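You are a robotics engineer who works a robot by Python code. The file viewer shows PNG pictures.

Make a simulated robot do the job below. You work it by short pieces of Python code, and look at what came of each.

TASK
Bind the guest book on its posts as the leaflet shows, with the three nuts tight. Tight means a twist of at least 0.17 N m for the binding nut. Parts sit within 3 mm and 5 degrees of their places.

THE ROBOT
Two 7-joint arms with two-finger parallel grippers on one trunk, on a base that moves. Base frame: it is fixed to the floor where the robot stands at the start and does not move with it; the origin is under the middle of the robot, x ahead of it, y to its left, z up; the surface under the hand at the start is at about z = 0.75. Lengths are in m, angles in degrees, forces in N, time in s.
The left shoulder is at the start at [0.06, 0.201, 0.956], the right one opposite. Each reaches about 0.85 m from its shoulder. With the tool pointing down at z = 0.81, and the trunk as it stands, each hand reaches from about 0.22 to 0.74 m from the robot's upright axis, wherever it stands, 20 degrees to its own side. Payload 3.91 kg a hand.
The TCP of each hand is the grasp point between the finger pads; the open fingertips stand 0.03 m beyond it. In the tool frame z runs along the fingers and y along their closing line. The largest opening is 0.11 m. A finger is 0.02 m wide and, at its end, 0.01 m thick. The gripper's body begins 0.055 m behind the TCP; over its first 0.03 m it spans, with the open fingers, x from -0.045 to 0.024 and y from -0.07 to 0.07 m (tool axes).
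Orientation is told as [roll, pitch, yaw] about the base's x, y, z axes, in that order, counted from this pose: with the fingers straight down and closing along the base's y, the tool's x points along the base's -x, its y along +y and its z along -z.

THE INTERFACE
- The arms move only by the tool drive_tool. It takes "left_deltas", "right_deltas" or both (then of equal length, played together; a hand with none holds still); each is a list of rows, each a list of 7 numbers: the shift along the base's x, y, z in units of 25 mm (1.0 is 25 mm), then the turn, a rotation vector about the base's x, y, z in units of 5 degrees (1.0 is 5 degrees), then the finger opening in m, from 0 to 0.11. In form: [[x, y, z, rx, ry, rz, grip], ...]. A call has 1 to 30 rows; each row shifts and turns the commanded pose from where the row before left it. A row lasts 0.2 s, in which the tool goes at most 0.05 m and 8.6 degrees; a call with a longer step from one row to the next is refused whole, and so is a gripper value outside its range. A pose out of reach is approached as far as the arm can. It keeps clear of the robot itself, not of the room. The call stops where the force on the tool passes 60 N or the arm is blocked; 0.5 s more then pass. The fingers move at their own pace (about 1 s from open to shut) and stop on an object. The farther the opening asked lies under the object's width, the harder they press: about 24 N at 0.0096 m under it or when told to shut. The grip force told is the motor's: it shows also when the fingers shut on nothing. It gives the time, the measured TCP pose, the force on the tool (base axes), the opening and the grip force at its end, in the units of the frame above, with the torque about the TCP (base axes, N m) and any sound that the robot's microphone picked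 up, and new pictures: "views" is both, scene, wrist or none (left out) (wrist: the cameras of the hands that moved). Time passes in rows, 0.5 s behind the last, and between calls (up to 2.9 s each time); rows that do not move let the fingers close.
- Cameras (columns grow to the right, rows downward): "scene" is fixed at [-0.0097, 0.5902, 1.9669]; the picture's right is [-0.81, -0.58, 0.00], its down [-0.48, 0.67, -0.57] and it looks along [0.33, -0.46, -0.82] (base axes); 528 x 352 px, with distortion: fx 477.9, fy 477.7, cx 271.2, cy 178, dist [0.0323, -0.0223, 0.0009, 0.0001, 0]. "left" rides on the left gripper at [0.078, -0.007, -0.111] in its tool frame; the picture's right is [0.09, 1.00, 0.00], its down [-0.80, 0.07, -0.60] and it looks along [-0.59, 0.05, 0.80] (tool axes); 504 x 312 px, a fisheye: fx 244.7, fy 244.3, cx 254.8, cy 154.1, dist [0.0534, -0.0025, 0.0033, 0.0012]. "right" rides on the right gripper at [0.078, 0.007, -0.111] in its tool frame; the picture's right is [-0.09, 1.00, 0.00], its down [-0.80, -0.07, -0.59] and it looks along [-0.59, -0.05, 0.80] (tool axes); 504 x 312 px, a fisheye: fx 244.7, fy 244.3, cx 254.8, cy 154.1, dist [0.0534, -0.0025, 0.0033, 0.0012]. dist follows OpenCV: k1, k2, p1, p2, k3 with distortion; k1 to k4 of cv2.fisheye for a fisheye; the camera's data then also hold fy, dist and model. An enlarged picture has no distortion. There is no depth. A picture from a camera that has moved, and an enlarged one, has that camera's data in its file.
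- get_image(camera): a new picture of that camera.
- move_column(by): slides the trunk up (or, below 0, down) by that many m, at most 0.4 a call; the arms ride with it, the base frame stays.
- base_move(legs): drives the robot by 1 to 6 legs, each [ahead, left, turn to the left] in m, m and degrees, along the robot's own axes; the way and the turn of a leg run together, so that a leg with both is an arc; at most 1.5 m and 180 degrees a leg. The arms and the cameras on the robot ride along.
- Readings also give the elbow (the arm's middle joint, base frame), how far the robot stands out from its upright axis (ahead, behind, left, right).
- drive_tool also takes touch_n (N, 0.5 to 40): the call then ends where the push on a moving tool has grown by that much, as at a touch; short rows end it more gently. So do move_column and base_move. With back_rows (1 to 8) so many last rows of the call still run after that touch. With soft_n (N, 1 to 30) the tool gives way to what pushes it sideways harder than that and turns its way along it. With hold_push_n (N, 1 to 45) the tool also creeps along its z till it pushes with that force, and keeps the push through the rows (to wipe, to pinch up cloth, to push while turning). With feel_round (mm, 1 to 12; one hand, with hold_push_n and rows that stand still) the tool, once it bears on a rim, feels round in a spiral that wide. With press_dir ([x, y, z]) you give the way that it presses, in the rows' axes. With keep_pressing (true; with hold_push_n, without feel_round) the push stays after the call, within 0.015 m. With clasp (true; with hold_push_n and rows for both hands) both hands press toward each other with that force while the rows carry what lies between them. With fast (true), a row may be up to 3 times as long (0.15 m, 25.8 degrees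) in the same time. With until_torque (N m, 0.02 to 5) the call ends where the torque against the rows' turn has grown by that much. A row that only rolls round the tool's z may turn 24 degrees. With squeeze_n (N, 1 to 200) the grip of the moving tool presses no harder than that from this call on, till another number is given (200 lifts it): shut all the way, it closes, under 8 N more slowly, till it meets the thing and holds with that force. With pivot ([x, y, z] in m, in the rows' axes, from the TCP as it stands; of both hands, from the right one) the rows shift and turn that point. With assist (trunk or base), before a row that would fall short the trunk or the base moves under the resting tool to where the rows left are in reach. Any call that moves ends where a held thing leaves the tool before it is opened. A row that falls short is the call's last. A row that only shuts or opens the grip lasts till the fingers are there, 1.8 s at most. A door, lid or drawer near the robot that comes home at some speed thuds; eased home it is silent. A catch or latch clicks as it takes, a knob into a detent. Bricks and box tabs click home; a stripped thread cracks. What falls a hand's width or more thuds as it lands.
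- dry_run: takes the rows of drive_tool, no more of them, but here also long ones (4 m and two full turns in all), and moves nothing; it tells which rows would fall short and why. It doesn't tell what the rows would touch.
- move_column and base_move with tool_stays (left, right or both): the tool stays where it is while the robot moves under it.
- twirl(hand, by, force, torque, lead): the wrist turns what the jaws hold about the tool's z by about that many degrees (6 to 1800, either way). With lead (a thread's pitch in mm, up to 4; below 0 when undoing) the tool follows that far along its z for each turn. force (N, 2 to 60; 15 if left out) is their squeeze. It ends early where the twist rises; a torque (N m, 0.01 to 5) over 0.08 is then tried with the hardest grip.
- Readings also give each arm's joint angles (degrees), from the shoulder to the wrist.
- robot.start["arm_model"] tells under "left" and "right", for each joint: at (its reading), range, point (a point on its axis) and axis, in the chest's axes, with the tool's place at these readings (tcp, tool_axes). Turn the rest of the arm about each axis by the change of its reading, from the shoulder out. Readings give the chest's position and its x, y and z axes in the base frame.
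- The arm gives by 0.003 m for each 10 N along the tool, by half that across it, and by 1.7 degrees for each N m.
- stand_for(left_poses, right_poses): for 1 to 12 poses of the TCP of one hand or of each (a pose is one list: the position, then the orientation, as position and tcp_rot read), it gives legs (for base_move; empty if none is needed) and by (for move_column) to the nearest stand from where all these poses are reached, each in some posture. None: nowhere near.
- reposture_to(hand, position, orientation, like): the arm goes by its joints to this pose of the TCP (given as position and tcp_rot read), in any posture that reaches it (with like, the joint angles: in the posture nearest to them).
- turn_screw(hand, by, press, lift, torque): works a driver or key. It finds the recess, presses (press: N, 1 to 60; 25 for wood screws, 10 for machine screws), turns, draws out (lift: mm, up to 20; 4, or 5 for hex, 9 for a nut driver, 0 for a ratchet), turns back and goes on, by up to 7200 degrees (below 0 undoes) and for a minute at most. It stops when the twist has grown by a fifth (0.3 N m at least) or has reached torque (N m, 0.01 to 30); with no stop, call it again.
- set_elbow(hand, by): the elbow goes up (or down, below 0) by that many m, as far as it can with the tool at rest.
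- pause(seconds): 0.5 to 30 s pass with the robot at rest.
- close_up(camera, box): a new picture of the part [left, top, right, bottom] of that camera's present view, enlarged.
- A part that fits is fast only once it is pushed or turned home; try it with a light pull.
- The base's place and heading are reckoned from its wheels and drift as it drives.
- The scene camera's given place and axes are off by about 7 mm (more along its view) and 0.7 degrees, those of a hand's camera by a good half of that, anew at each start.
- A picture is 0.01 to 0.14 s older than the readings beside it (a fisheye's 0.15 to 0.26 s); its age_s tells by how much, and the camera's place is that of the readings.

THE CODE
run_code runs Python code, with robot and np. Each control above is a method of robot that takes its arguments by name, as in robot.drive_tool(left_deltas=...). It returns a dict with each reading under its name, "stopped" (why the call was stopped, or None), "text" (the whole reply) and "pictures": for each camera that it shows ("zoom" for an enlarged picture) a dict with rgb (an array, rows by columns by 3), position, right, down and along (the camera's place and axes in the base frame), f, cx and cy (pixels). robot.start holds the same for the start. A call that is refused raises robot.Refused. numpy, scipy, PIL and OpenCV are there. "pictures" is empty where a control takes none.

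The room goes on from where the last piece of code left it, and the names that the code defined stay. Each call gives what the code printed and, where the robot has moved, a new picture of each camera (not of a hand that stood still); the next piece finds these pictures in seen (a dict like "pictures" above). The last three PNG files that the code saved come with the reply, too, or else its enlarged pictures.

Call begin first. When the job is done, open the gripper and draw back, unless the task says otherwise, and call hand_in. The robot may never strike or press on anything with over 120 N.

Request:
begin()

```text
The code runs in /workdir/runs/start0.
clock: 0.0
left_position: [0.4424, 0.0583, 1.0514]
left_tcp_rot: [0.0, 0.1, 0.0]
left_ft_force: [-0.1, -0.2, -0.2]
left_torque: [0.01, 0.02, 0.02]
left_finger_gap: 0.1099
left_grip_force: 0.0
left_joint angles: [-35.5, 25.4, -5.2, 78.1, -15.0, 87.2, 32.7]
left_elbow: [0.1781, 0.2271, 1.2719]
right_position: [0.3775, -0.2361, 1.0754]
right_tcp_rot: [-0.1, 0.1, 0.0]
right_ft_force: [0.0, -0.3, -0.3]
right_torque: [-0.01, -0.02, 0.01]
right_finger_gap: 0.11
right_grip_force: 0.1
right_joint angles: [-11.6, 2.4, 2.5, 91.3, -19.5, 91.2, 14.5]
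right_elbow: [0.0745, -0.3125, 1.2726]
trunk travel left (down, up): [-0.4, 0.19]
robot x, y, heading: [-0.0032, 0.0011, 0.0]
stands out: [0.494, 0.287, 0.299, 0.384]
chest position: [0.0004, -0.0009, 0.9559]
chest axes: [[1.0, 0.0, -0.0015], [0.0, 1.0, 0.0005], [0.0015, -0.0005, 1.0]]
at 0 s; pictures: scene, right, left
```

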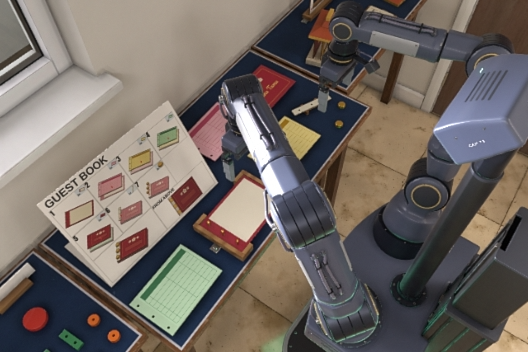

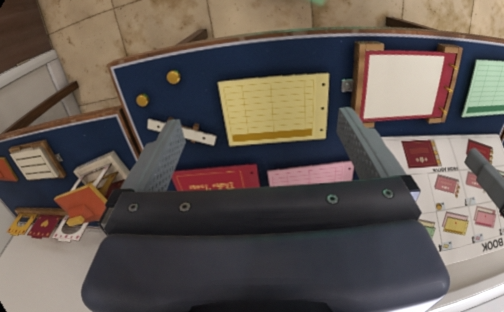

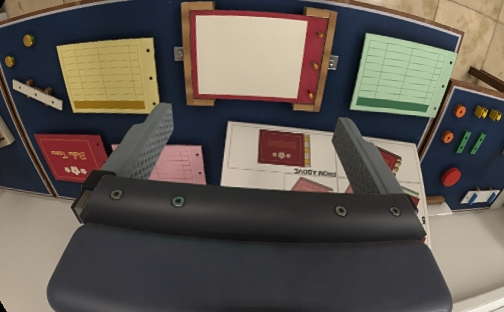

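```python
import cv2, numpy as np
from PIL import Image
def save(p,name,s=1):
    im=p['rgb'] if isinstance(p,dict) else p
    if s!=1: im=cv2.resize(im,None,fx=s,fy=s,interpolation=cv2.INTER_CUBIC)
    Image.fromarray(im).save(name)
print(robot.start.keys())
print({k:v for k,v in robot.start['pictures']['left'].items() if k!='rgb'})
print(robot.start['arm_model'])
r=robot.close_up(camera='scene',box=[30,95,225,290]); print(r['text'])
print({k:v for k,v in r['pictures']['zoom'].items() if k!='rgb'}, r['pictures']['zoom']['rgb'].shape)
save(r['pictures']['zoom'],'a.png')
r=robot.close_up(camera='scene',box=[180,40,370,190])
save(r['pictures']['zoom'],'b.png')
r=robot.close_up(camera='left',box=[165,0,350,125])
save(r['pictures']['zoom'],'c.png')
```

```text
dict_keys(['stopped', 'text', 'clock', 'left_position', 'left_tcp_rot', 'left_ft_force', 'left_torque', 'left_finger_gap', 'left_grip_force', 'left_joint angles', 'left_elbow', 'right_position', 'right_tcp_rot', 'right_ft_force', 'right_torque', 'right_finger_gap', 'right_grip_force', 'right_joint angles', 'right_elbow', 'trunk travel left (down, up)', 'robot x, y, heading', 'stands out', 'chest position', 'chest axes', 'pictures', 'arm_model'])
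{'position': array([0.3636, 0.0522, 1.1615]), 'right': array([-8.780e-02,  9.961e-01,  6.000e-04]), 'down': array([0.8016, 0.0703, 0.5937]), 'along': array([ 0.5913,  0.0526, -0.8047]), 'f': 244.7, 'cx': 254.8, 'cy': 154.1, 'fy': 244.3, 'dist': array([ 0.0534, -0.0025,  0.0033,  0.0012]), 'model': 'fisheye', 'age_s': 0.254}
{'left': {'at': [-35.46, 25.38, -5.16, 78.07, -14.99, 87.19, 32.73], 'range': [[-129.0, 129.0], [-84.0, 118.0], [-147.0, 147.0], [2.0, 152.0], [-164.0, 164.0], [-115.0, 115.0], [-172.0, 172.0]], 'point': [[0.0588, 0.1466, -0.1509], [0.0586, 0.2018, 0.0002], [0.0939, 0.2096, 0.095], [0.1762, 0.2277, 0.3161], [0.2601, 0.1738, 0.3114], [0.4383, 0.0592, 0.3013], [0.4385, 0.0592, 0.2313]], 'axis': [[-0.0014, 0.3433, 0.9392], [0.5806, 0.765, -0.2788], [-0.3478, -0.0766, -0.9345], [0.5121, 0.8194, -0.2577], [-0.8403, 0.54, 0.0472], [0.5407, 0.8412, 0.0006], [-0.0018, 0.0005, 1.0]], 'slides': [False, False, False, False, False, False, False], 'tcp': [0.4387, 0.0591, 0.0963], 'tool_axes': [[-1.0, -0.0001, -0.0018], [-0.0001, 1.0, -0.0005], [0.0018, -0.0005, -1.0]]}, 'right': {'at': [-11.57, 2.41, 2.51, 91.33, -19.53, 91.24, 14.51], 'range': [[-129.0, 129.0], [-84.0, 118.0], [-147.0, 147.0], [2.0, 152.0], [-164.0, 164.0], [-115.0, 115.0], [-172.0, 172.0]], 'point': [[0.0588, -0.1459, -0.1508], [0.0586, -0.201, 0.0004], [0.0626, -0.2349, 0.0959], [0.072, -0.314, 0.3187], [0.1687, -0.2889, 0.321], [0.374, -0.2358, 0.326], [0.3741, -0.2358, 0.256]], 'axis': [[0.0014, 0.3425, -0.9395], [-0.2011, 0.9204, 0.3352], [0.0398, -0.3343, 0.9417], [-0.2438, 0.9107, 0.3336], [0.9679, 0.2505, 0.0234], [-0.2505, 0.9681, -0.0007], [0.0019, -0.0003, -1.0]], 'slides': [False, False, False, False, False, False, False], 'tcp': [0.3744, -0.2359, 0.121], 'tool_axes': [[-1.0, 0.0, -0.0019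], [0.0, 1.0, -0.0003], [0.0019, -0.0003, -1.0]]}}
1.82 times; it has an f, cx and cy of its own
{'position': array([-0.0097,  0.5902,  1.9669]), 'right': array([-0.8112, -0.5848,  0.    ]), 'down': array([-0.4803,  0.6662, -0.5705]), 'along': array([ 0.3336, -0.4628, -0.8213]), 'f': 869.2, 'cx': 490.5, 'cy': 150.8, 'age_s': 0.07} (354, 528, 3)
at 0 s; pictures: a.png, b.png, c.png
```

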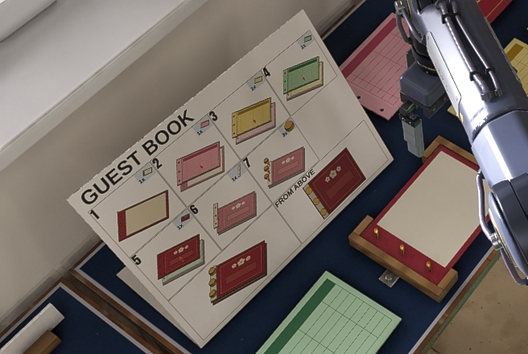

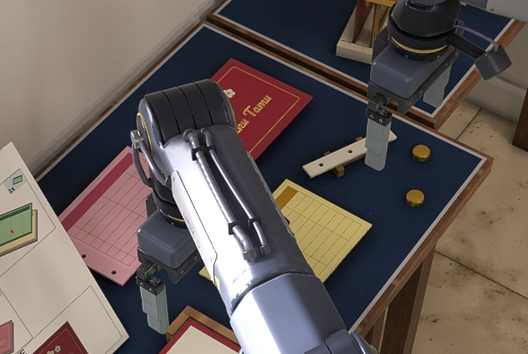

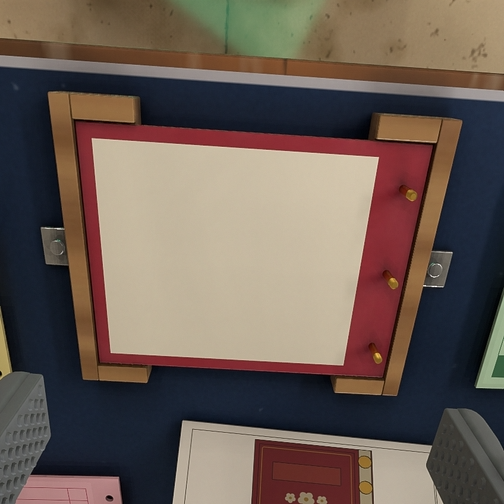

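```python
r=robot.close_up(camera='scene',box=[45,160,145,260]); save(r['pictures']['zoom'],'a.png',2)
r=robot.close_up(camera='scene',box=[110,100,210,200]); save(r['pictures']['zoom'],'b.png',2)
r=robot.close_up(camera='scene',box=[90,170,215,280]); save(r['pictures']['zoom'],'c.png',2)
```

```text
at 0 s; pictures: a.png, b.png, c.png
```

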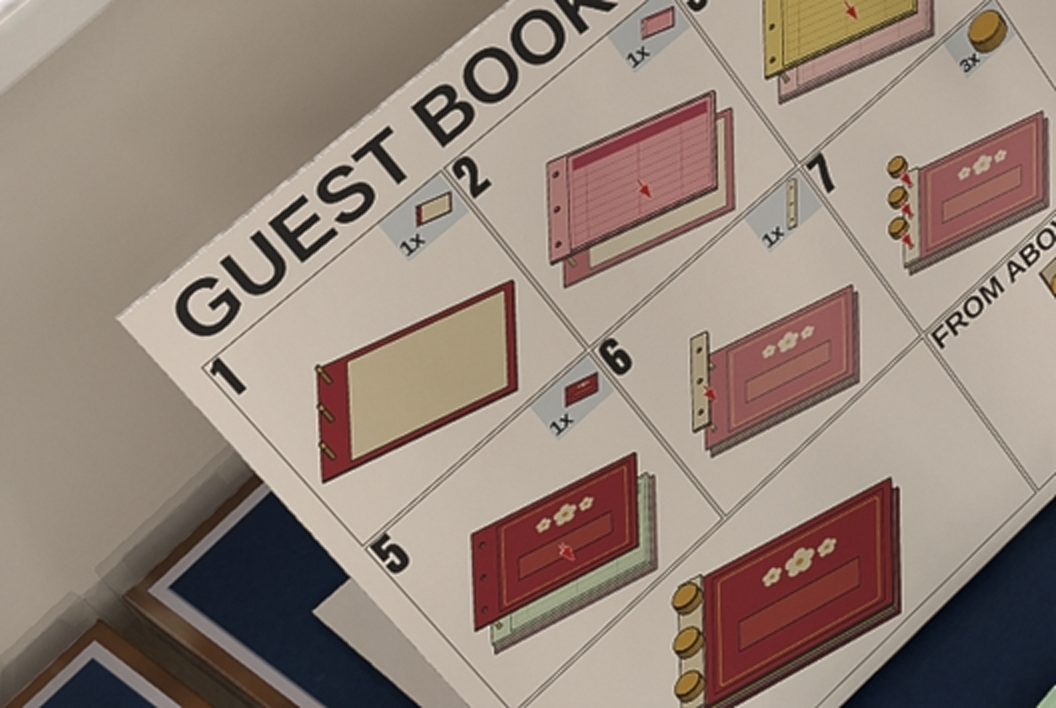

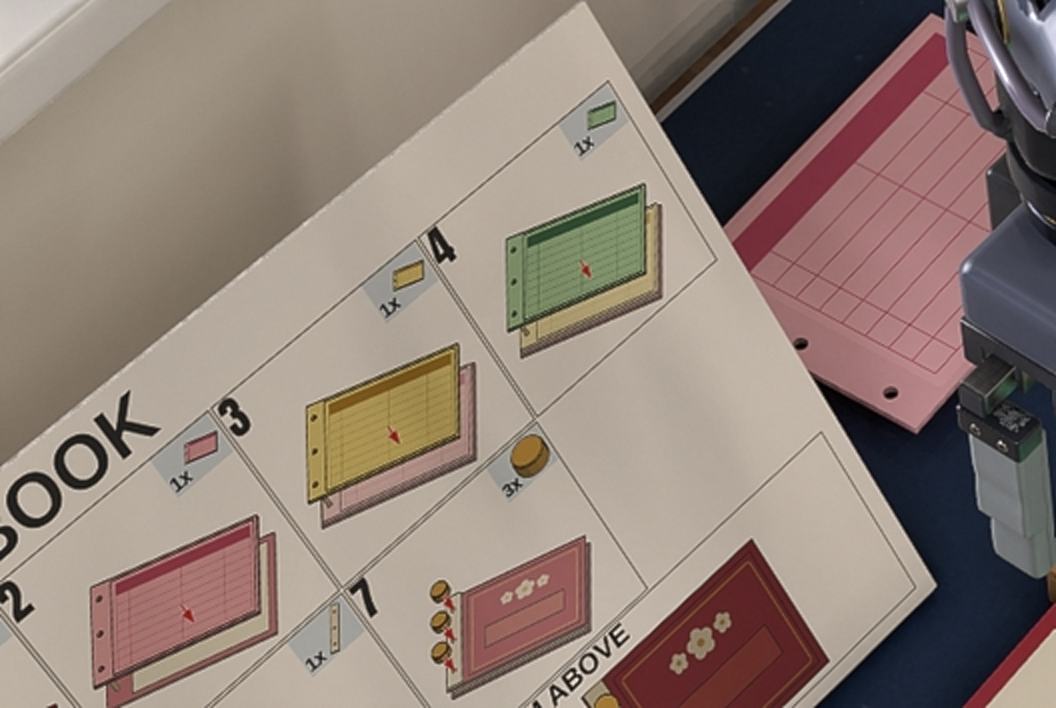

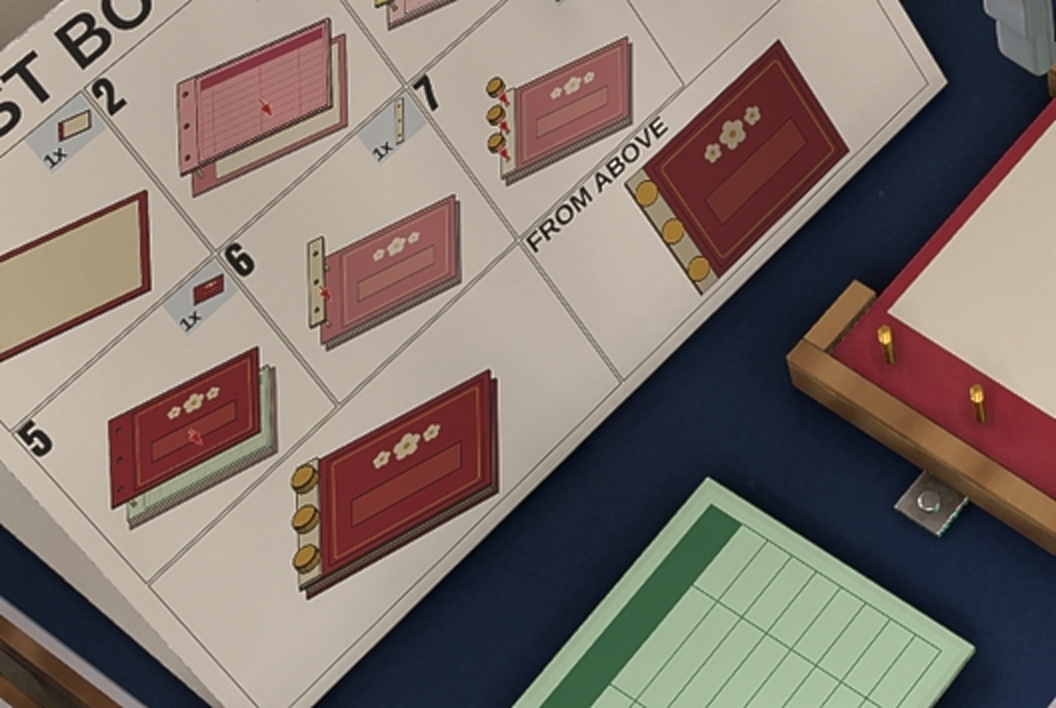

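```python
def cam(p): return {k:v for k,v in p.items()}
def ray(p,u,v):
    x=(u-p['cx'])/p['f']; y=(v-p['cy'])/p.get('fy',p['f'])
    if 'dist' in p and p['dist'] is not None:
        K=np.array([[p['f'],0,p['cx']],[0,p.get('fy',p['f']),p['cy']],[0,0,1.]])
        pt=np.array([[[u,v]]],float)
        if p.get('model')=='fisheye': x,y=cv2.fisheye.undistortPoints(pt,K,np.array(p['dist'],float))[0,0]
        else: x,y=cv2.undistortPoints(pt,K,np.array(p['dist'],float))[0,0]
    d=x*np.array(p['right'])+y*np.array(p['down'])+np.array(p['along'])
    return np.array(p['position'],float),d/np.linalg.norm(d)
def onz(p,u,v,z):
    o,d=ray(p,u,v); return o+d*(z-o[2])/d[2]
def proj(p,P):
    P=np.atleast_2d(np.array(P,float))-np.array(p['position'])
    R=np.array([p['right'],p['down'],p['along']]); Q=P@R.T
    K=np.array([[p['f'],0,p['cx']],[0,p.get('fy',p['f']),p['cy']],[0,0,1.]])
    if 'dist' in p and p['dist'] is not None:
        if p.get('model')=='fisheye': return cv2.fisheye.projectPoints(Q[None],np.zeros(3),np.zeros(3),K,np.array(p['dist'],float))[0][0]
        return cv2.projectPoints(Q,np.zeros(3),np.zeros(3),K,np.array(p['dist'],float))[0][:,0]
    return np.c_[Q[:,0]/Q[:,2]*p['f']+p['cx'],Q[:,1]/Q[:,2]*p.get('fy',p['f'])+p['cy']]
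def tri(obs):
    A=np.zeros((3,3));b=np.zeros(3);rs=[]
    for p,u,v in obs:
        o,d=ray(p,u,v);M=np.eye(3)-np.outer(d,d);A+=M;b+=M@o;rs.append((o,M))
    X=np.linalg.solve(A,b)
    return X,[round(float(np.linalg.norm(M@(X-o)))*1000,2) for o,M in rs]
def zoom(camera,box,name=None,s=1):
    p=robot.close_up(camera=camera,box=[int(round(b)) for b in box])['pictures']['zoom']
    if name: save(p,name,s)
    return p
np.set_printoptions(precision=4,suppress=True)
S0=robot.start['pictures']
z1=zoom('right',[100,50,260,200],'a.png',2)
z2=zoom('right',[205,50,365,200],'b.png',2)
z3=zoom('left',[340,20,504,220],'c.png',2)
for n,(u,v) in dict(nut1=(173,77),nut2=(142,100),stripL=(148,124),stripR=(215,140),y1=(218,80),y2=(329,72),y3=(326,139),y4=(229,146)).items(): print(n,onz(S0['right'],u,v,0.755))
for n,(u,v) in dict(p1=(316,35),p2=(315,66),p3=(312,95),b1=(192,10),b2=(328,16),b3=(318,104),b4=(195,98),g1=(365,33),g2=(452,53),g3=(440,116),g4=(351,109)).items(): print(n,onz(S0['left'],u,v,0.76))
```

```text
nut1 [ 0.4224 -0.3934  0.755 ]
nut2 [ 0.4596 -0.471   0.755 ]
stripL [ 0.5153 -0.4755  0.755 ]
stripR [ 0.5699 -0.3375  0.755 ]
y1 [ 0.4394 -0.3094  0.755 ]
y2 [ 0.4388 -0.1042  0.755 ]
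y3 [ 0.5875 -0.1009  0.755 ]
y4 [ 0.5879 -0.31    0.755 ]
p1 [0.4138 0.1552 0.76  ]
p2 [0.466  0.1631 0.76  ]
p3 [0.5194 0.1683 0.76  ]
b1 [ 0.3906 -0.0427  0.76  ]
b2 [0.3801 0.1691 0.76  ]
b3 [0.5355 0.183  0.76  ]
b4 [ 0.5434 -0.0393  0.76  ]
g1 [0.3954 0.2375 0.76  ]
g2 [0.3865 0.4322 0.76  ]
g3 [0.5216 0.4681 0.76  ]
g4 [0.5375 0.2496 0.76  ]
at 0 s; pictures: a.png, b.png, c.png
```

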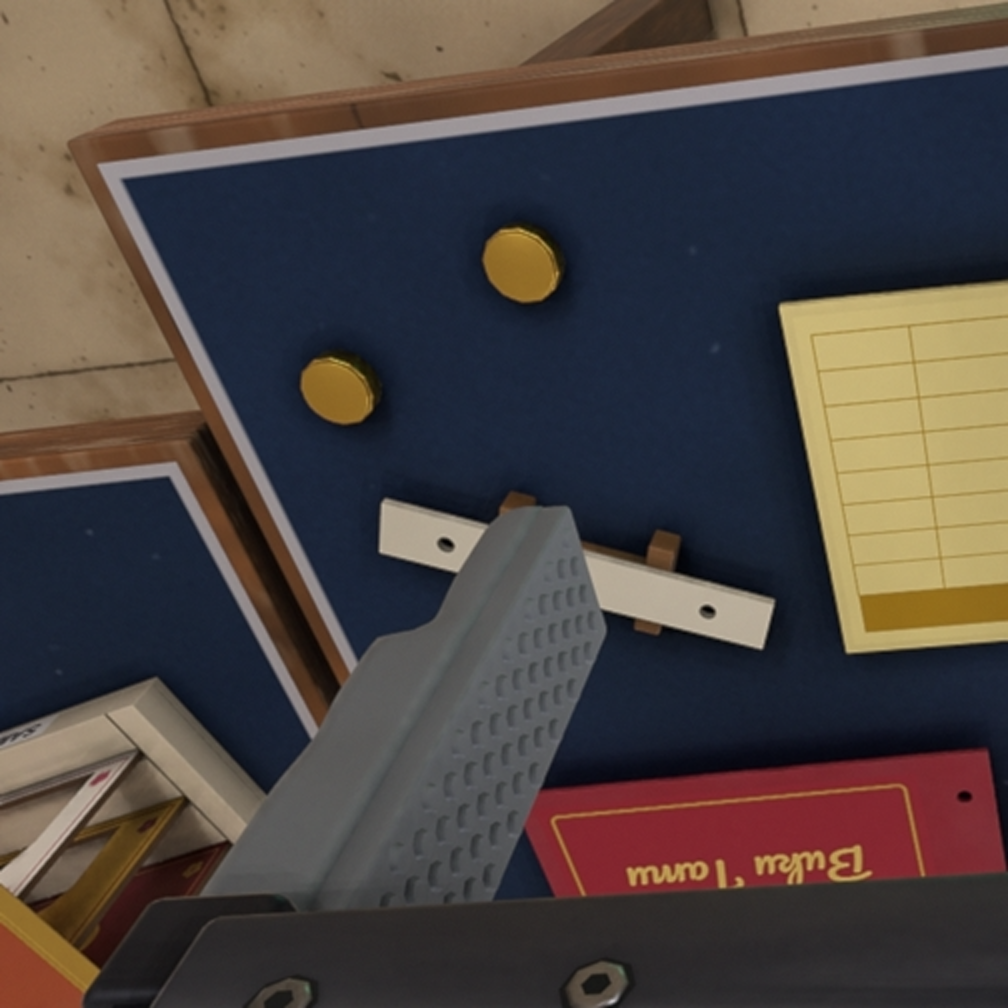

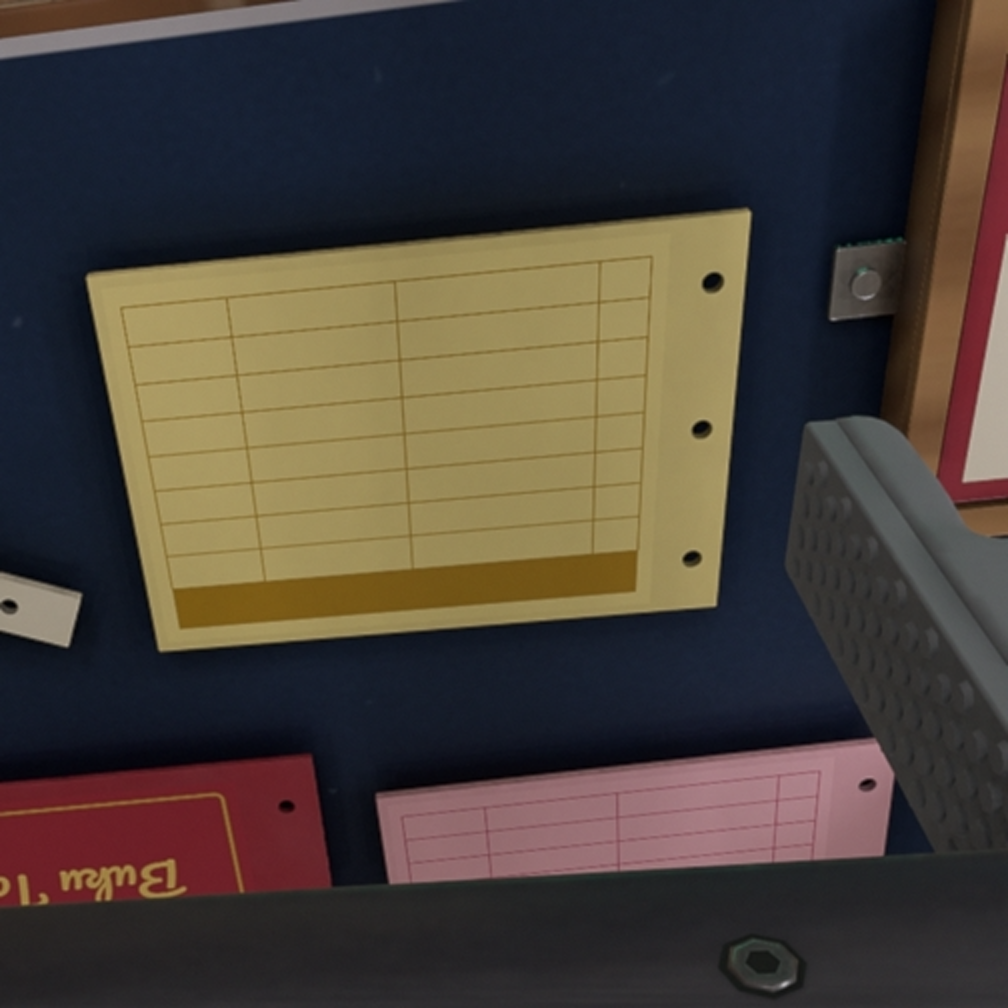

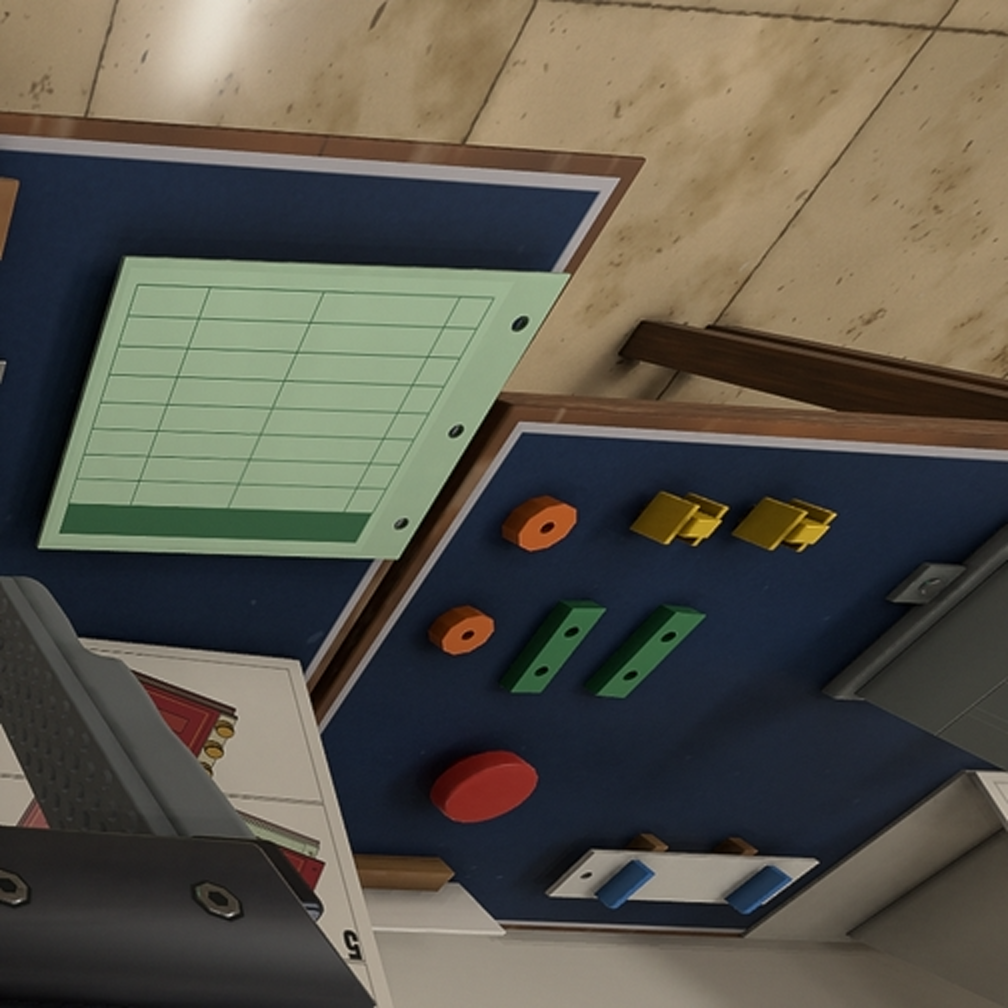

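```python
from scipy.spatial.transform import Rotation as Rot
R0=np.diag([-1.,1,-1])
def rpy2R(r): return Rot.from_euler('xyz',r,degrees=True).as_matrix()@R0
def R2rpy(R): return Rot.from_matrix(R@R0.T).as_euler('xyz',degrees=True)
ST={k:v for k,v in robot.start.items() if k not in('pictures','arm_model')}
GR={'left':0.11,'right':0.11}
def upd(r):
    for k,v in r.items():
        if k not in('pictures',): ST[k]=v
    return r
def pose(h): return np.array(ST[h+'_position'],float),rpy2R(ST[h+'_tcp_rot'])
def brief(h):
    return f"{h} t={ST['clock']} p={ST[h+'_position']} r={ST[h+'_tcp_rot']} F={ST[h+'_ft_force']} T={ST[h+'_torque']} gap={ST[h+'_finger_gap']} gf={ST[h+'_grip_force']} q={ST[h+'_joint angles']} stop={ST['stopped']}"
def rows_to(h,p=None,R=None,g=None,step=0.03,astep=7,frm=None,n=None):
    p0,Rc=pose(h) if frm is None else frm
    if p is None:p=p0
    if R is None:R=Rc
    if g is None:g=GR[h]
    d=np.array(p,float)-p0; rv=Rot.from_matrix(R@Rc.T).as_rotvec(degrees=True)
    if n is None: n=int(max(1,np.ceil(np.linalg.norm(d)/step),np.ceil(np.linalg.norm(rv)/astep)))
    return [list(d/n/0.025)+list(rv/n/5)+[g] for i in range(n)]
def drive(h,rows,quiet=False,**kw):
    for i in range(0,len(rows),30):
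        r=upd(robot.drive_tool(**{h+'_deltas':[[float(x) for x in row] for row in rows[i:i+30]]},**kw))
        GR[h]=rows[i:i+30][-1][6]
        if r['stopped']: break
    if not quiet: print(brief(h))
    return r
def goto(h,p=None,R=None,g=None,step=0.03,astep=7,quiet=False,**kw):
    return drive(h,rows_to(h,p,R,g,step,astep),quiet=quiet,**kw)
def rel(h,d,g=None,step=0.03,quiet=False,**kw):
    p,R=pose(h); return goto(h,p+np.array(d),R,g,step,quiet=quiet,**kw)
def pic(c): return robot.get_image(camera=c)['pictures'][c]
r=goto('right',[0.52,-0.36,1.05],rpy2R([0,-15,0]))
print(r['text'])
r=goto('left',[0.40,0.25,1.05],rpy2R([0,0,0]))
```

```text
right t=2.6 p=[0.518, -0.3593, 1.0491] r=[0.1, -15.3, 0.2] F=[-0.4, -0.2, 0.9] T=[0.01, 0.0, 0.04] gap=0.11 gf=0.2 q=[2.9, 16.1, -5.2, 73.0, -16.2, 73.1, -8.3] stop=None
clock: 2.6
left_position: [0.4423, 0.0583, 1.0512]
left_tcp_rot: [0.1, 0.1, 0.0]
left_ft_force: [-0.2, 0.1, -0.6]
left_torque: [-0.03, 0.02, -0.04]
left_finger_gap: 0.1099
left_grip_force: 0.0
left_joint angles: [-35.5, 25.3, -5.2, 78.1, -15.0, 87.2, 32.7]
left_elbow: [0.1781, 0.2271, 1.2719]
right_position: [0.518, -0.3593, 1.0491]
right_tcp_rot: [0.1, -15.3, 0.2]
right_ft_force: [-0.4, -0.2, 0.9]
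right_torque: [0.01, 0.0, 0.04]
right_finger_gap: 0.11
right_grip_force: 0.2
right_joint angles: [2.9, 16.1, -5.2, 73.0, -16.2, 73.1, -8.3]
right_elbow: [0.1503, -0.3175, 1.2569]
right joints allow a turn about the tool's z of: [190.0, -170.0]
trunk travel left (down, up): [-0.4, 0.19]
robot x, y, heading: [-0.0032, 0.0011, 0.0]
stands out: [0.546, 0.287, 0.299, 0.43]
chest position: [0.0007, -0.0011, 0.9559]
chest axes: [[1.0, 0.0, -0.0017], [0.0, 1.0, 0.0006], [0.0017, -0.0006, 1.0]]
left t=4.7 p=[0.4001, 0.2486, 1.0492] r=[0.0, 0.1, 0.0] F=[-0.3, 0.0, 0.1] T=[0.03, 0.01, -0.02] gap=0.1099 gf=0.1 q=[-20.9, 5.9, -12.4, 91.4, -18.6, 86.1, 10.3] stop=None
at 5 s; pictures: scene, right, left
```

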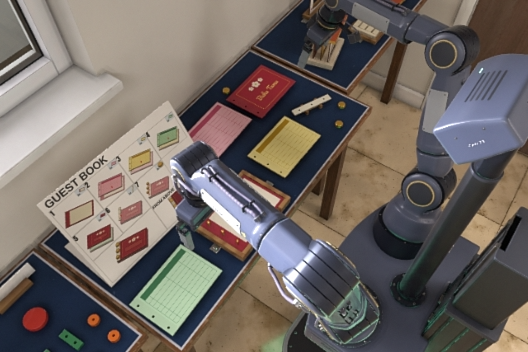

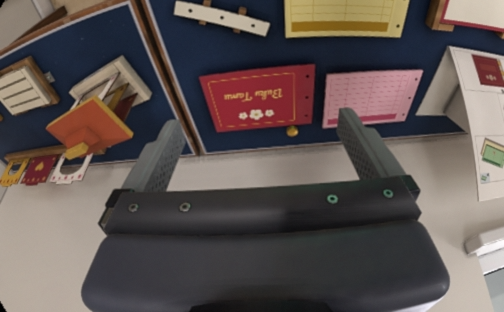

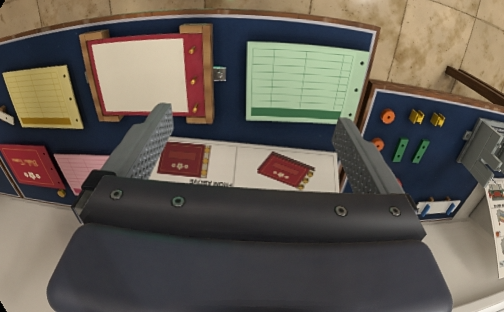

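```python
S1=dict(seen)
z4=zoom('right',[185,40,335,150],'a.png',2)
z5=zoom('scene',[180,50,360,180],'b.png',2)
z6=zoom('left',[230,20,380,140],'c.png',2)
print(z4['rgb'].shape,z5['rgb'].shape,z6['rgb'].shape)
```

```text
(504, 504, 3) (354, 528, 3) (504, 504, 3)
at 5 s; pictures: a.png, b.png, c.png
```

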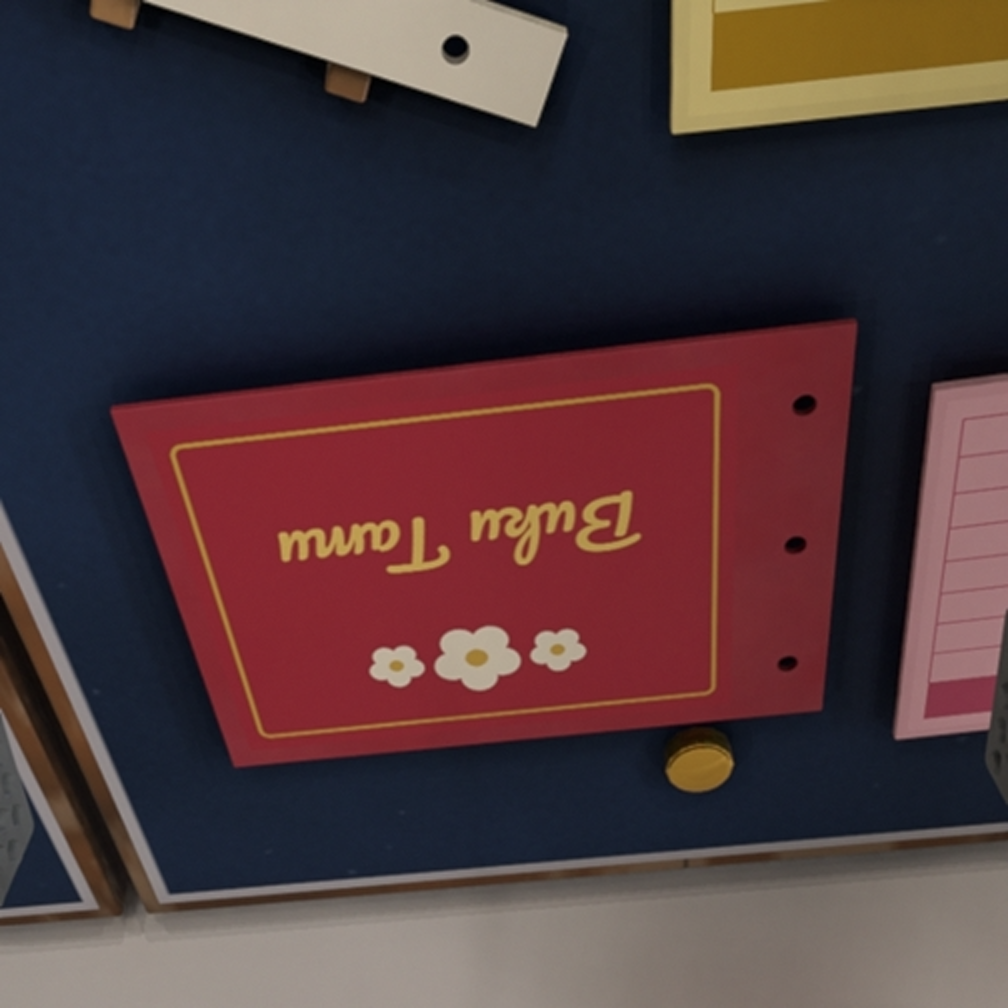

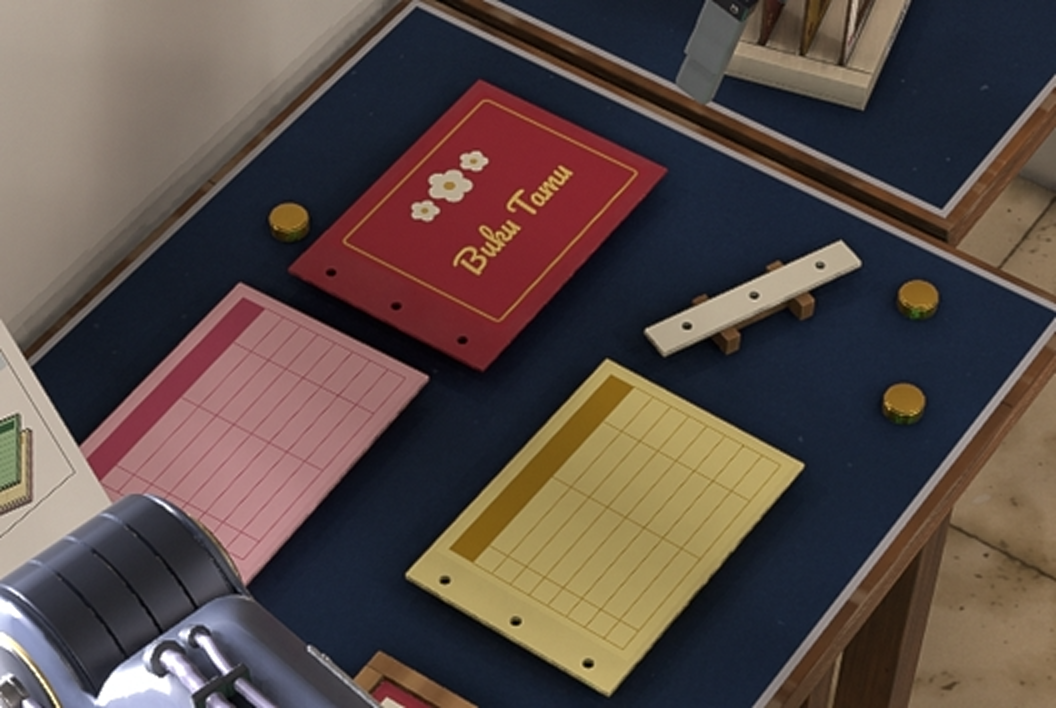

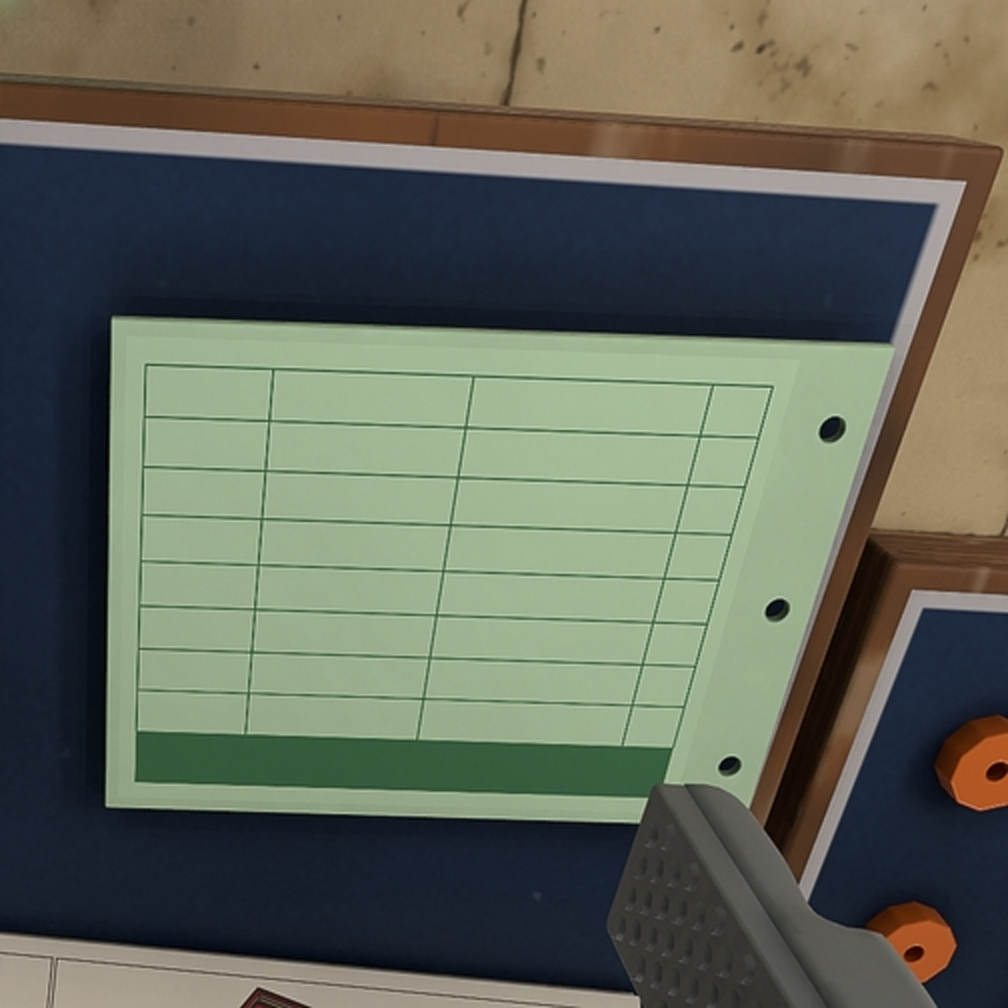

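```python
def T(*a):
    obs=[(a[i],a[i+1][0]/2-0.25,a[i+1][1]/2-0.25) for i in range(0,len(a),2)]
    return tri(obs)
print('green',T(z3,(124,257),z6,(112,317)),T(z3,(570,274),z6,(893,345)),T(z3,(38,547),z6,(106,806)))
print('green holes',T(z3,(519,323),z6,(832,429)),T(z3,(456,431),z6,(777,609)),T(z3,(401,523),z6,(729,765)))
print('mat corner',T(z3,(599,193),z6,(936,205)))
print('yellow',T(z2,(160,652),z4,(672,135)),T(z2,(160,652),z4,(672,135),z5,(607,359)))
print('yellow',T(z2,(87,274),z5,(804,464)),T(z2,(751,211),z5,(610,692)),T(z2,(717,606),z5,(405,574)))
print('cover',T(z2,(311,756),z4,(857,322)),T(z4,(857,322),z5,(482,369)),T(z4,(111,409),z5,(668,170)),T(z4,(235,767),z5,(480,80)),T(z4,(822,710),z5,(288,268)))
print('pink',T(z2,(377,795),z4,(933,385)),T(z4,(933,385),z5,(429,376)),T(z4,(896,740),z5,(240,282)))
print('strip',T(z1,(707,611),z4,(455,49)),T(z1,(707,611),z5,(686,326)),T(z1,(445,544),z5,(820,265)))
print('nuts',T(z1,(521,265),z5,(904,398)),T(z1,(338,391),z5,(918,295)),T(z4,(699,766),z5,(288,217)))
print('mat',T(z1,(122,180),z5,(1050,305)),T(z4,(168,893),z5,(419,10)))
```

```text
green (array([0.3953, 0.2393, 0.761 ]), [0.21, 0.21]) (array([0.3837, 0.4443, 0.7622]), [0.0, 0.0]) (array([0.5378, 0.2474, 0.762 ]), [0.58, 0.58])
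green holes (array([0.4055, 0.4367, 0.761 ]), [0.33, 0.33]) (array([0.4559, 0.4393, 0.7617]), [0.21, 0.21]) (array([0.5063, 0.442 , 0.7616]), [0.4, 0.4])
mat corner (array([0.353 , 0.4509, 0.7444]), [0.03, 0.03])
yellow (array([ 0.5875, -0.3069,  0.7589]), [1.55, 1.55]) (array([ 0.5805, -0.3074,  0.7761]), [5.64, 0.84, 5.02])
yellow (array([ 0.4368, -0.3043,  0.7846]), [2.94, 2.94]) (array([ 0.4393, -0.1091,  0.7743]), [3.43, 3.43]) (array([ 0.5809, -0.107 ,  0.7727]), [5.52, 5.52])
cover (array([ 0.6421, -0.255 ,  0.7592]), [1.82, 1.82]) (array([ 0.6381, -0.2581,  0.7764]), [3.94, 3.94]) (array([ 0.637 , -0.4564,  0.7876]), [3.44, 3.44]) (array([ 0.7869, -0.4562,  0.7799]), [6.37, 6.37]) (array([ 0.7852, -0.253 ,  0.7754]), [6.21, 6.21])
pink (array([ 0.6649, -0.2304,  0.7584]), [1.47, 1.47]) (array([ 0.6605, -0.2348,  0.7757]), [4.67, 4.67]) (array([ 0.8018, -0.2258,  0.7759]), [6.03, 6.03])
strip (array([ 0.563 , -0.3588,  0.7582]), [1.71, 1.71]) (array([ 0.5537, -0.3549,  0.7807]), [5.42, 5.42]) (array([ 0.5093, -0.4358,  0.794 ]), [4.67, 4.67])
nuts (array([ 0.4158, -0.3809,  0.7876]), [1.97, 1.97]) (array([ 0.4465, -0.4459,  0.8007]), [2.62, 2.62]) (array([ 0.8182, -0.2929,  0.7673]), [6.95, 6.95])
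mat (array([ 0.3735, -0.4713,  0.8175]), [0.9, 0.9]) (array([ 0.8759, -0.504 ,  0.7606]), [6.69, 6.69])
at 5 s; pictures: none, as the robot has not moved
```

```python
rows=rows_to('left',[0.34,0.30,0.80],rpy2R([0,-45,0]))
print(robot.dry_run(left_deltas=rows)['text'])
```

```text
every row is in reach
at 5 s; pictures: scene
```

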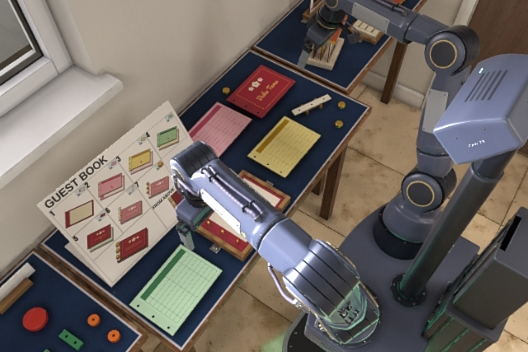

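```python
goto('left',[0.35,0.27,0.87],rpy2R([0,-40,0]))
goto('left',[0.34,0.27,0.80],rpy2R([0,-40,0]))
p=pic('left');print(p['position'])
print(proj(p,[[0.39,0.24,0.76],[0.385,0.444,0.76],[0.39,0.1,0.76]]))
z7=zoom('left',[170,90,340,200],'a.png',2)
```

```text
left t=9.0 p=[0.3485, 0.2715, 0.8697] r=[0.0, -40.1, -0.1] F=[-0.5, -0.7, -1.1] T=[0.0, -0.02, -0.01] gap=0.1099 gf=0.1 q=[66.1, -8.4, 47.8, 147.3, -20.8, -6.0, -2.0] stop=None
left t=10.5 p=[0.3392, 0.269, 0.8021] r=[-0.3, -40.0, 0.3] F=[0.3, 0.3, -0.2] T=[0.01, -0.02, 0.02] gap=0.1099 gf=0.1 q=[77.1, 25.0, 60.2, 151.5, 30.7, -35.0, -68.7] stop=None
[0.2093 0.2622 0.8371]
[[217.1917 110.7629]
 [435.0692 132.7779]
 [ 69.8053 104.9086]]
at 10 s; pictures: scene, left, a.png
```

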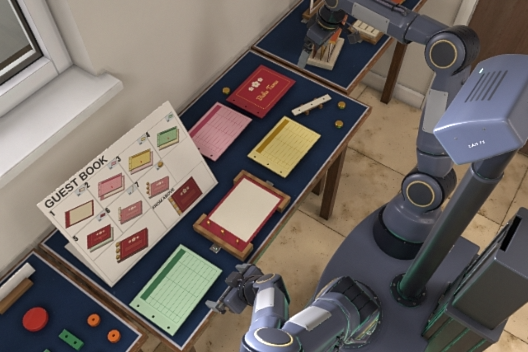

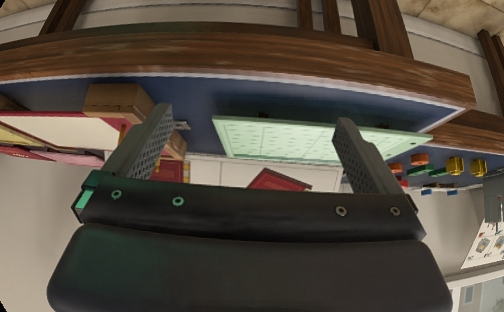

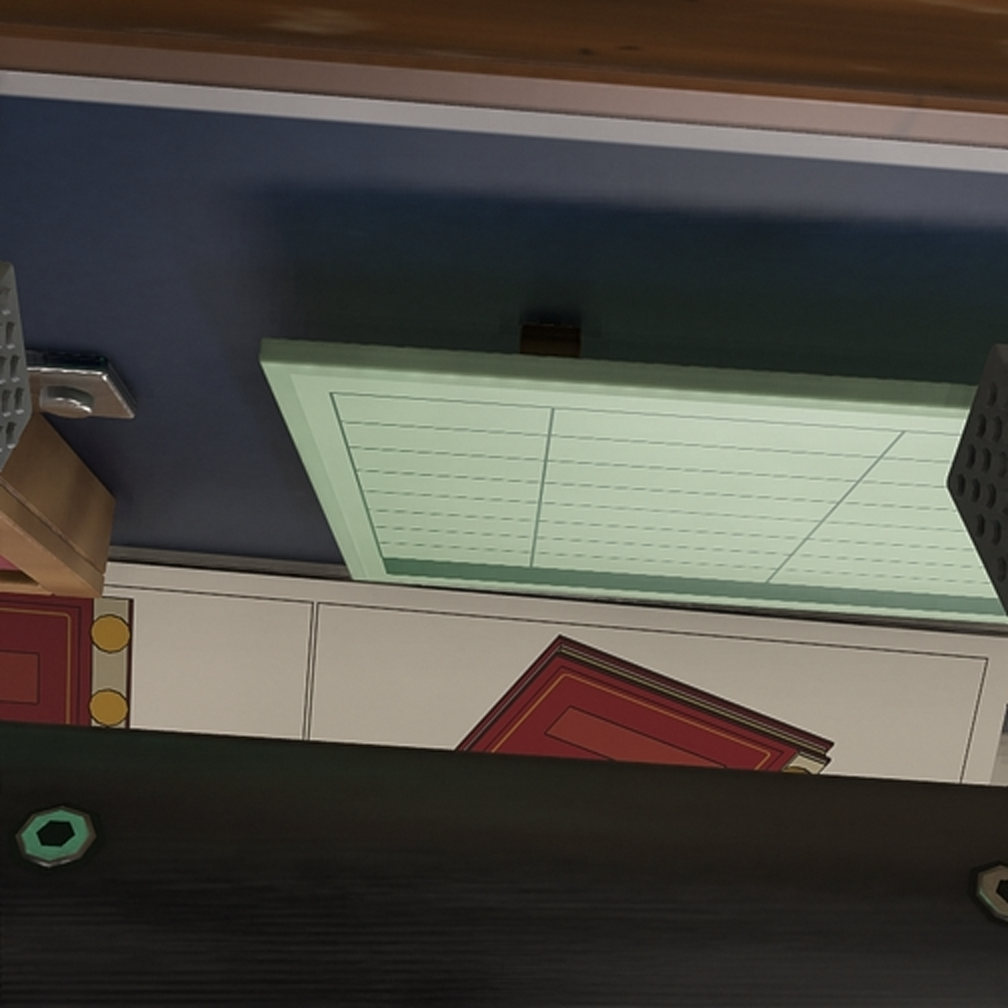

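```python
z8=zoom('left',[320,90,450,170],'a.png',2)
goto('left',[0.36,0.20,0.86],rpy2R([0,-35,0]))
goto('left',[0.36,0.09,0.85],rpy2R([0,-35,0]))
z9=zoom('left',[120,40,380,200],'b.png',2)
```

```text
left t=11.8 p=[0.3604, 0.1998, 0.86] r=[0.4, -34.9, -0.1] F=[-0.2, -0.6, 0.6] T=[-0.01, 0.06, 0.01] gap=0.1099 gf=0.0 q=[48.8, 8.7, 60.2, 145.2, 80.9, -29.5, -86.7] stop=None
left t=13.0 p=[0.3595, 0.0919, 0.85] r=[-0.1, -35.0, -0.3] F=[0.1, -0.3, 0.8] T=[0.03, 0.0, 0.0] gap=0.1099 gf=0.0 q=[16.5, 34.7, 59.0, 141.0, 80.6, -62.0, -67.2] stop=None
at 13 s; pictures: scene, left, a.png, b.png
```

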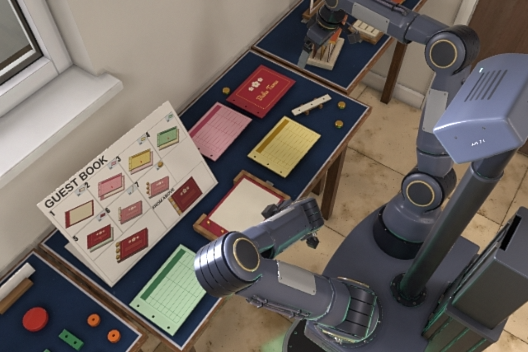

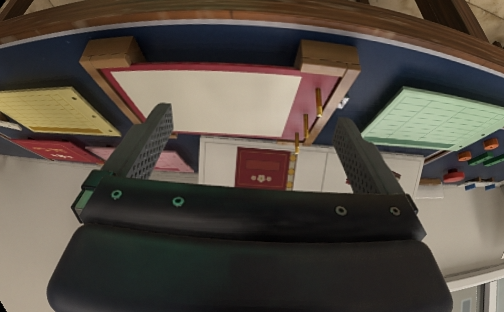

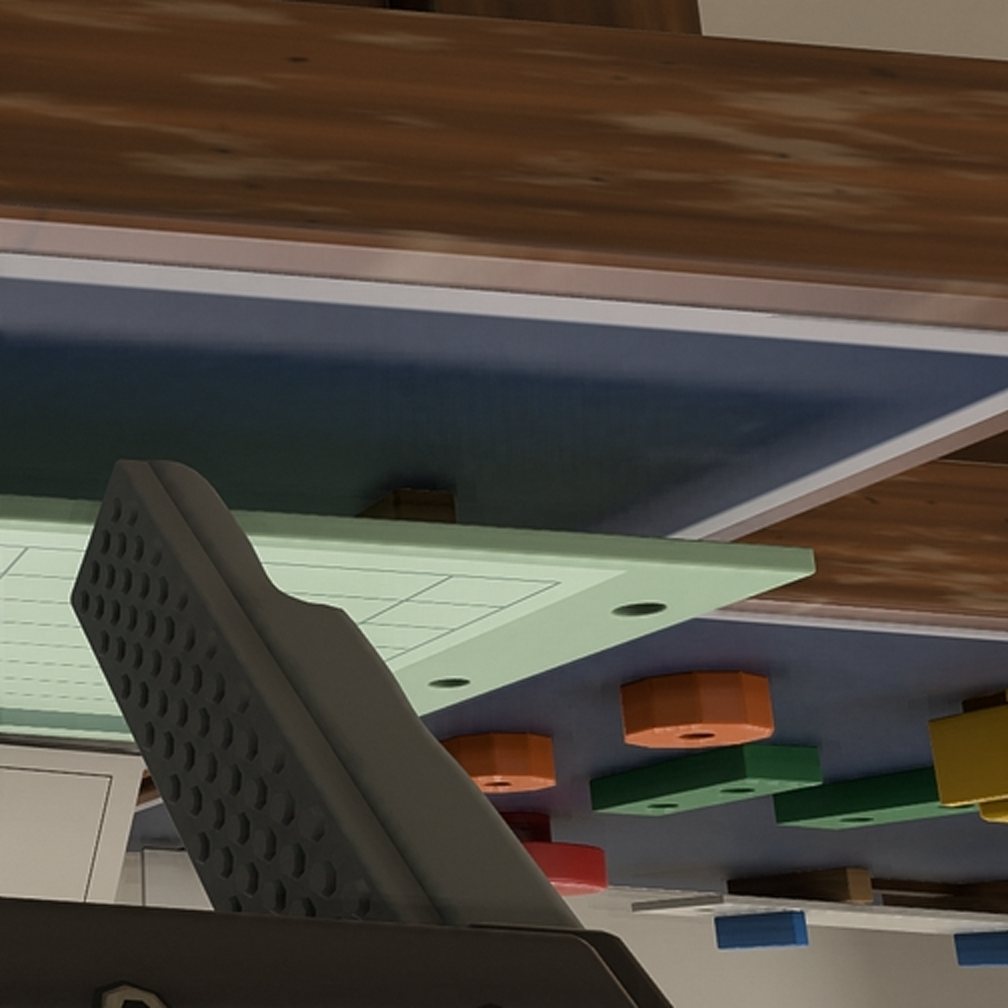

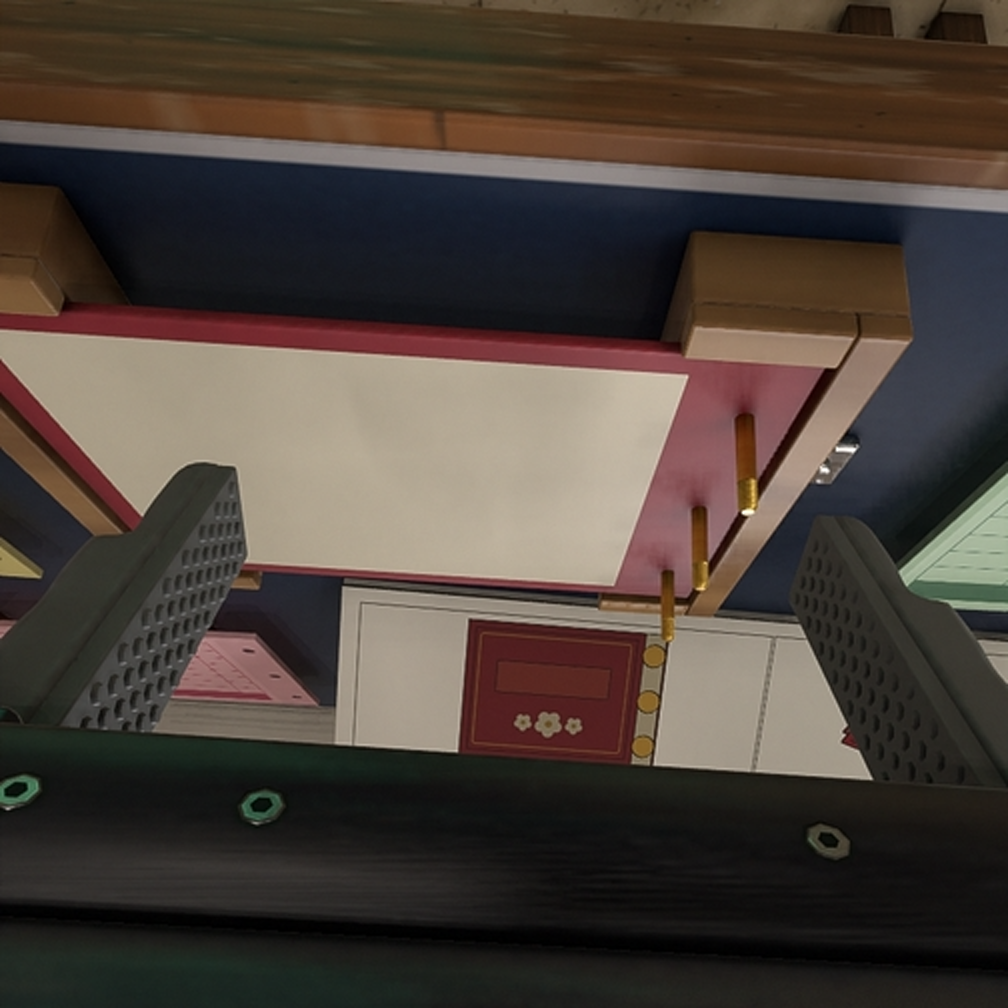

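```python
import time
save(zoom('left',[60,0,440,100]),'a.png',1)
z10=zoom('scene',[130,130,400,352],'b.png',2)
def sf(L,R_):
    r=robot.stand_for(left_poses=L,right_poses=R_); print(r['text'])
pinkL=[0.73,-0.01,0.785,0,0,90];pinkR=[0.73,-0.24,0.785,0,0,90]
jigL=[0.46,0.185,0.81,0,0,90];jigR=[0.465,-0.045,0.81,0,0,90]
covL=[0.715,-0.245,0.785,0,0,90];covR=[0.715,-0.47,0.785,0,0,90]
grL=[0.46,0.46,0.785,0,0,90];grR=[0.465,0.23,0.785,0,0,90]
yL=[0.51,-0.095,0.785,0,0,90];yR=[0.51,-0.32,0.785,0,0,90]
sf([pinkL,jigL],[pinkR,jigR]); sf([covL,jigL],[covR,jigR]); sf([grL,jigL],[grR,jigR]); sf([yL,jigL],[yR,jigR])
```

```text
legs: [[0.225, -0.075, 0.0]]
by: -0.2
legs: [[0.3, -0.15, 0.0], [0.0, 0.0, -15.0]]
by: -0.2
legs: [[0.075, 0.075, 0.0]]
by: 0.0
legs: [[0.0, -0.075, 0.0]]
by: 0.0
at 13 s; pictures: scene, a.png, b.png
```

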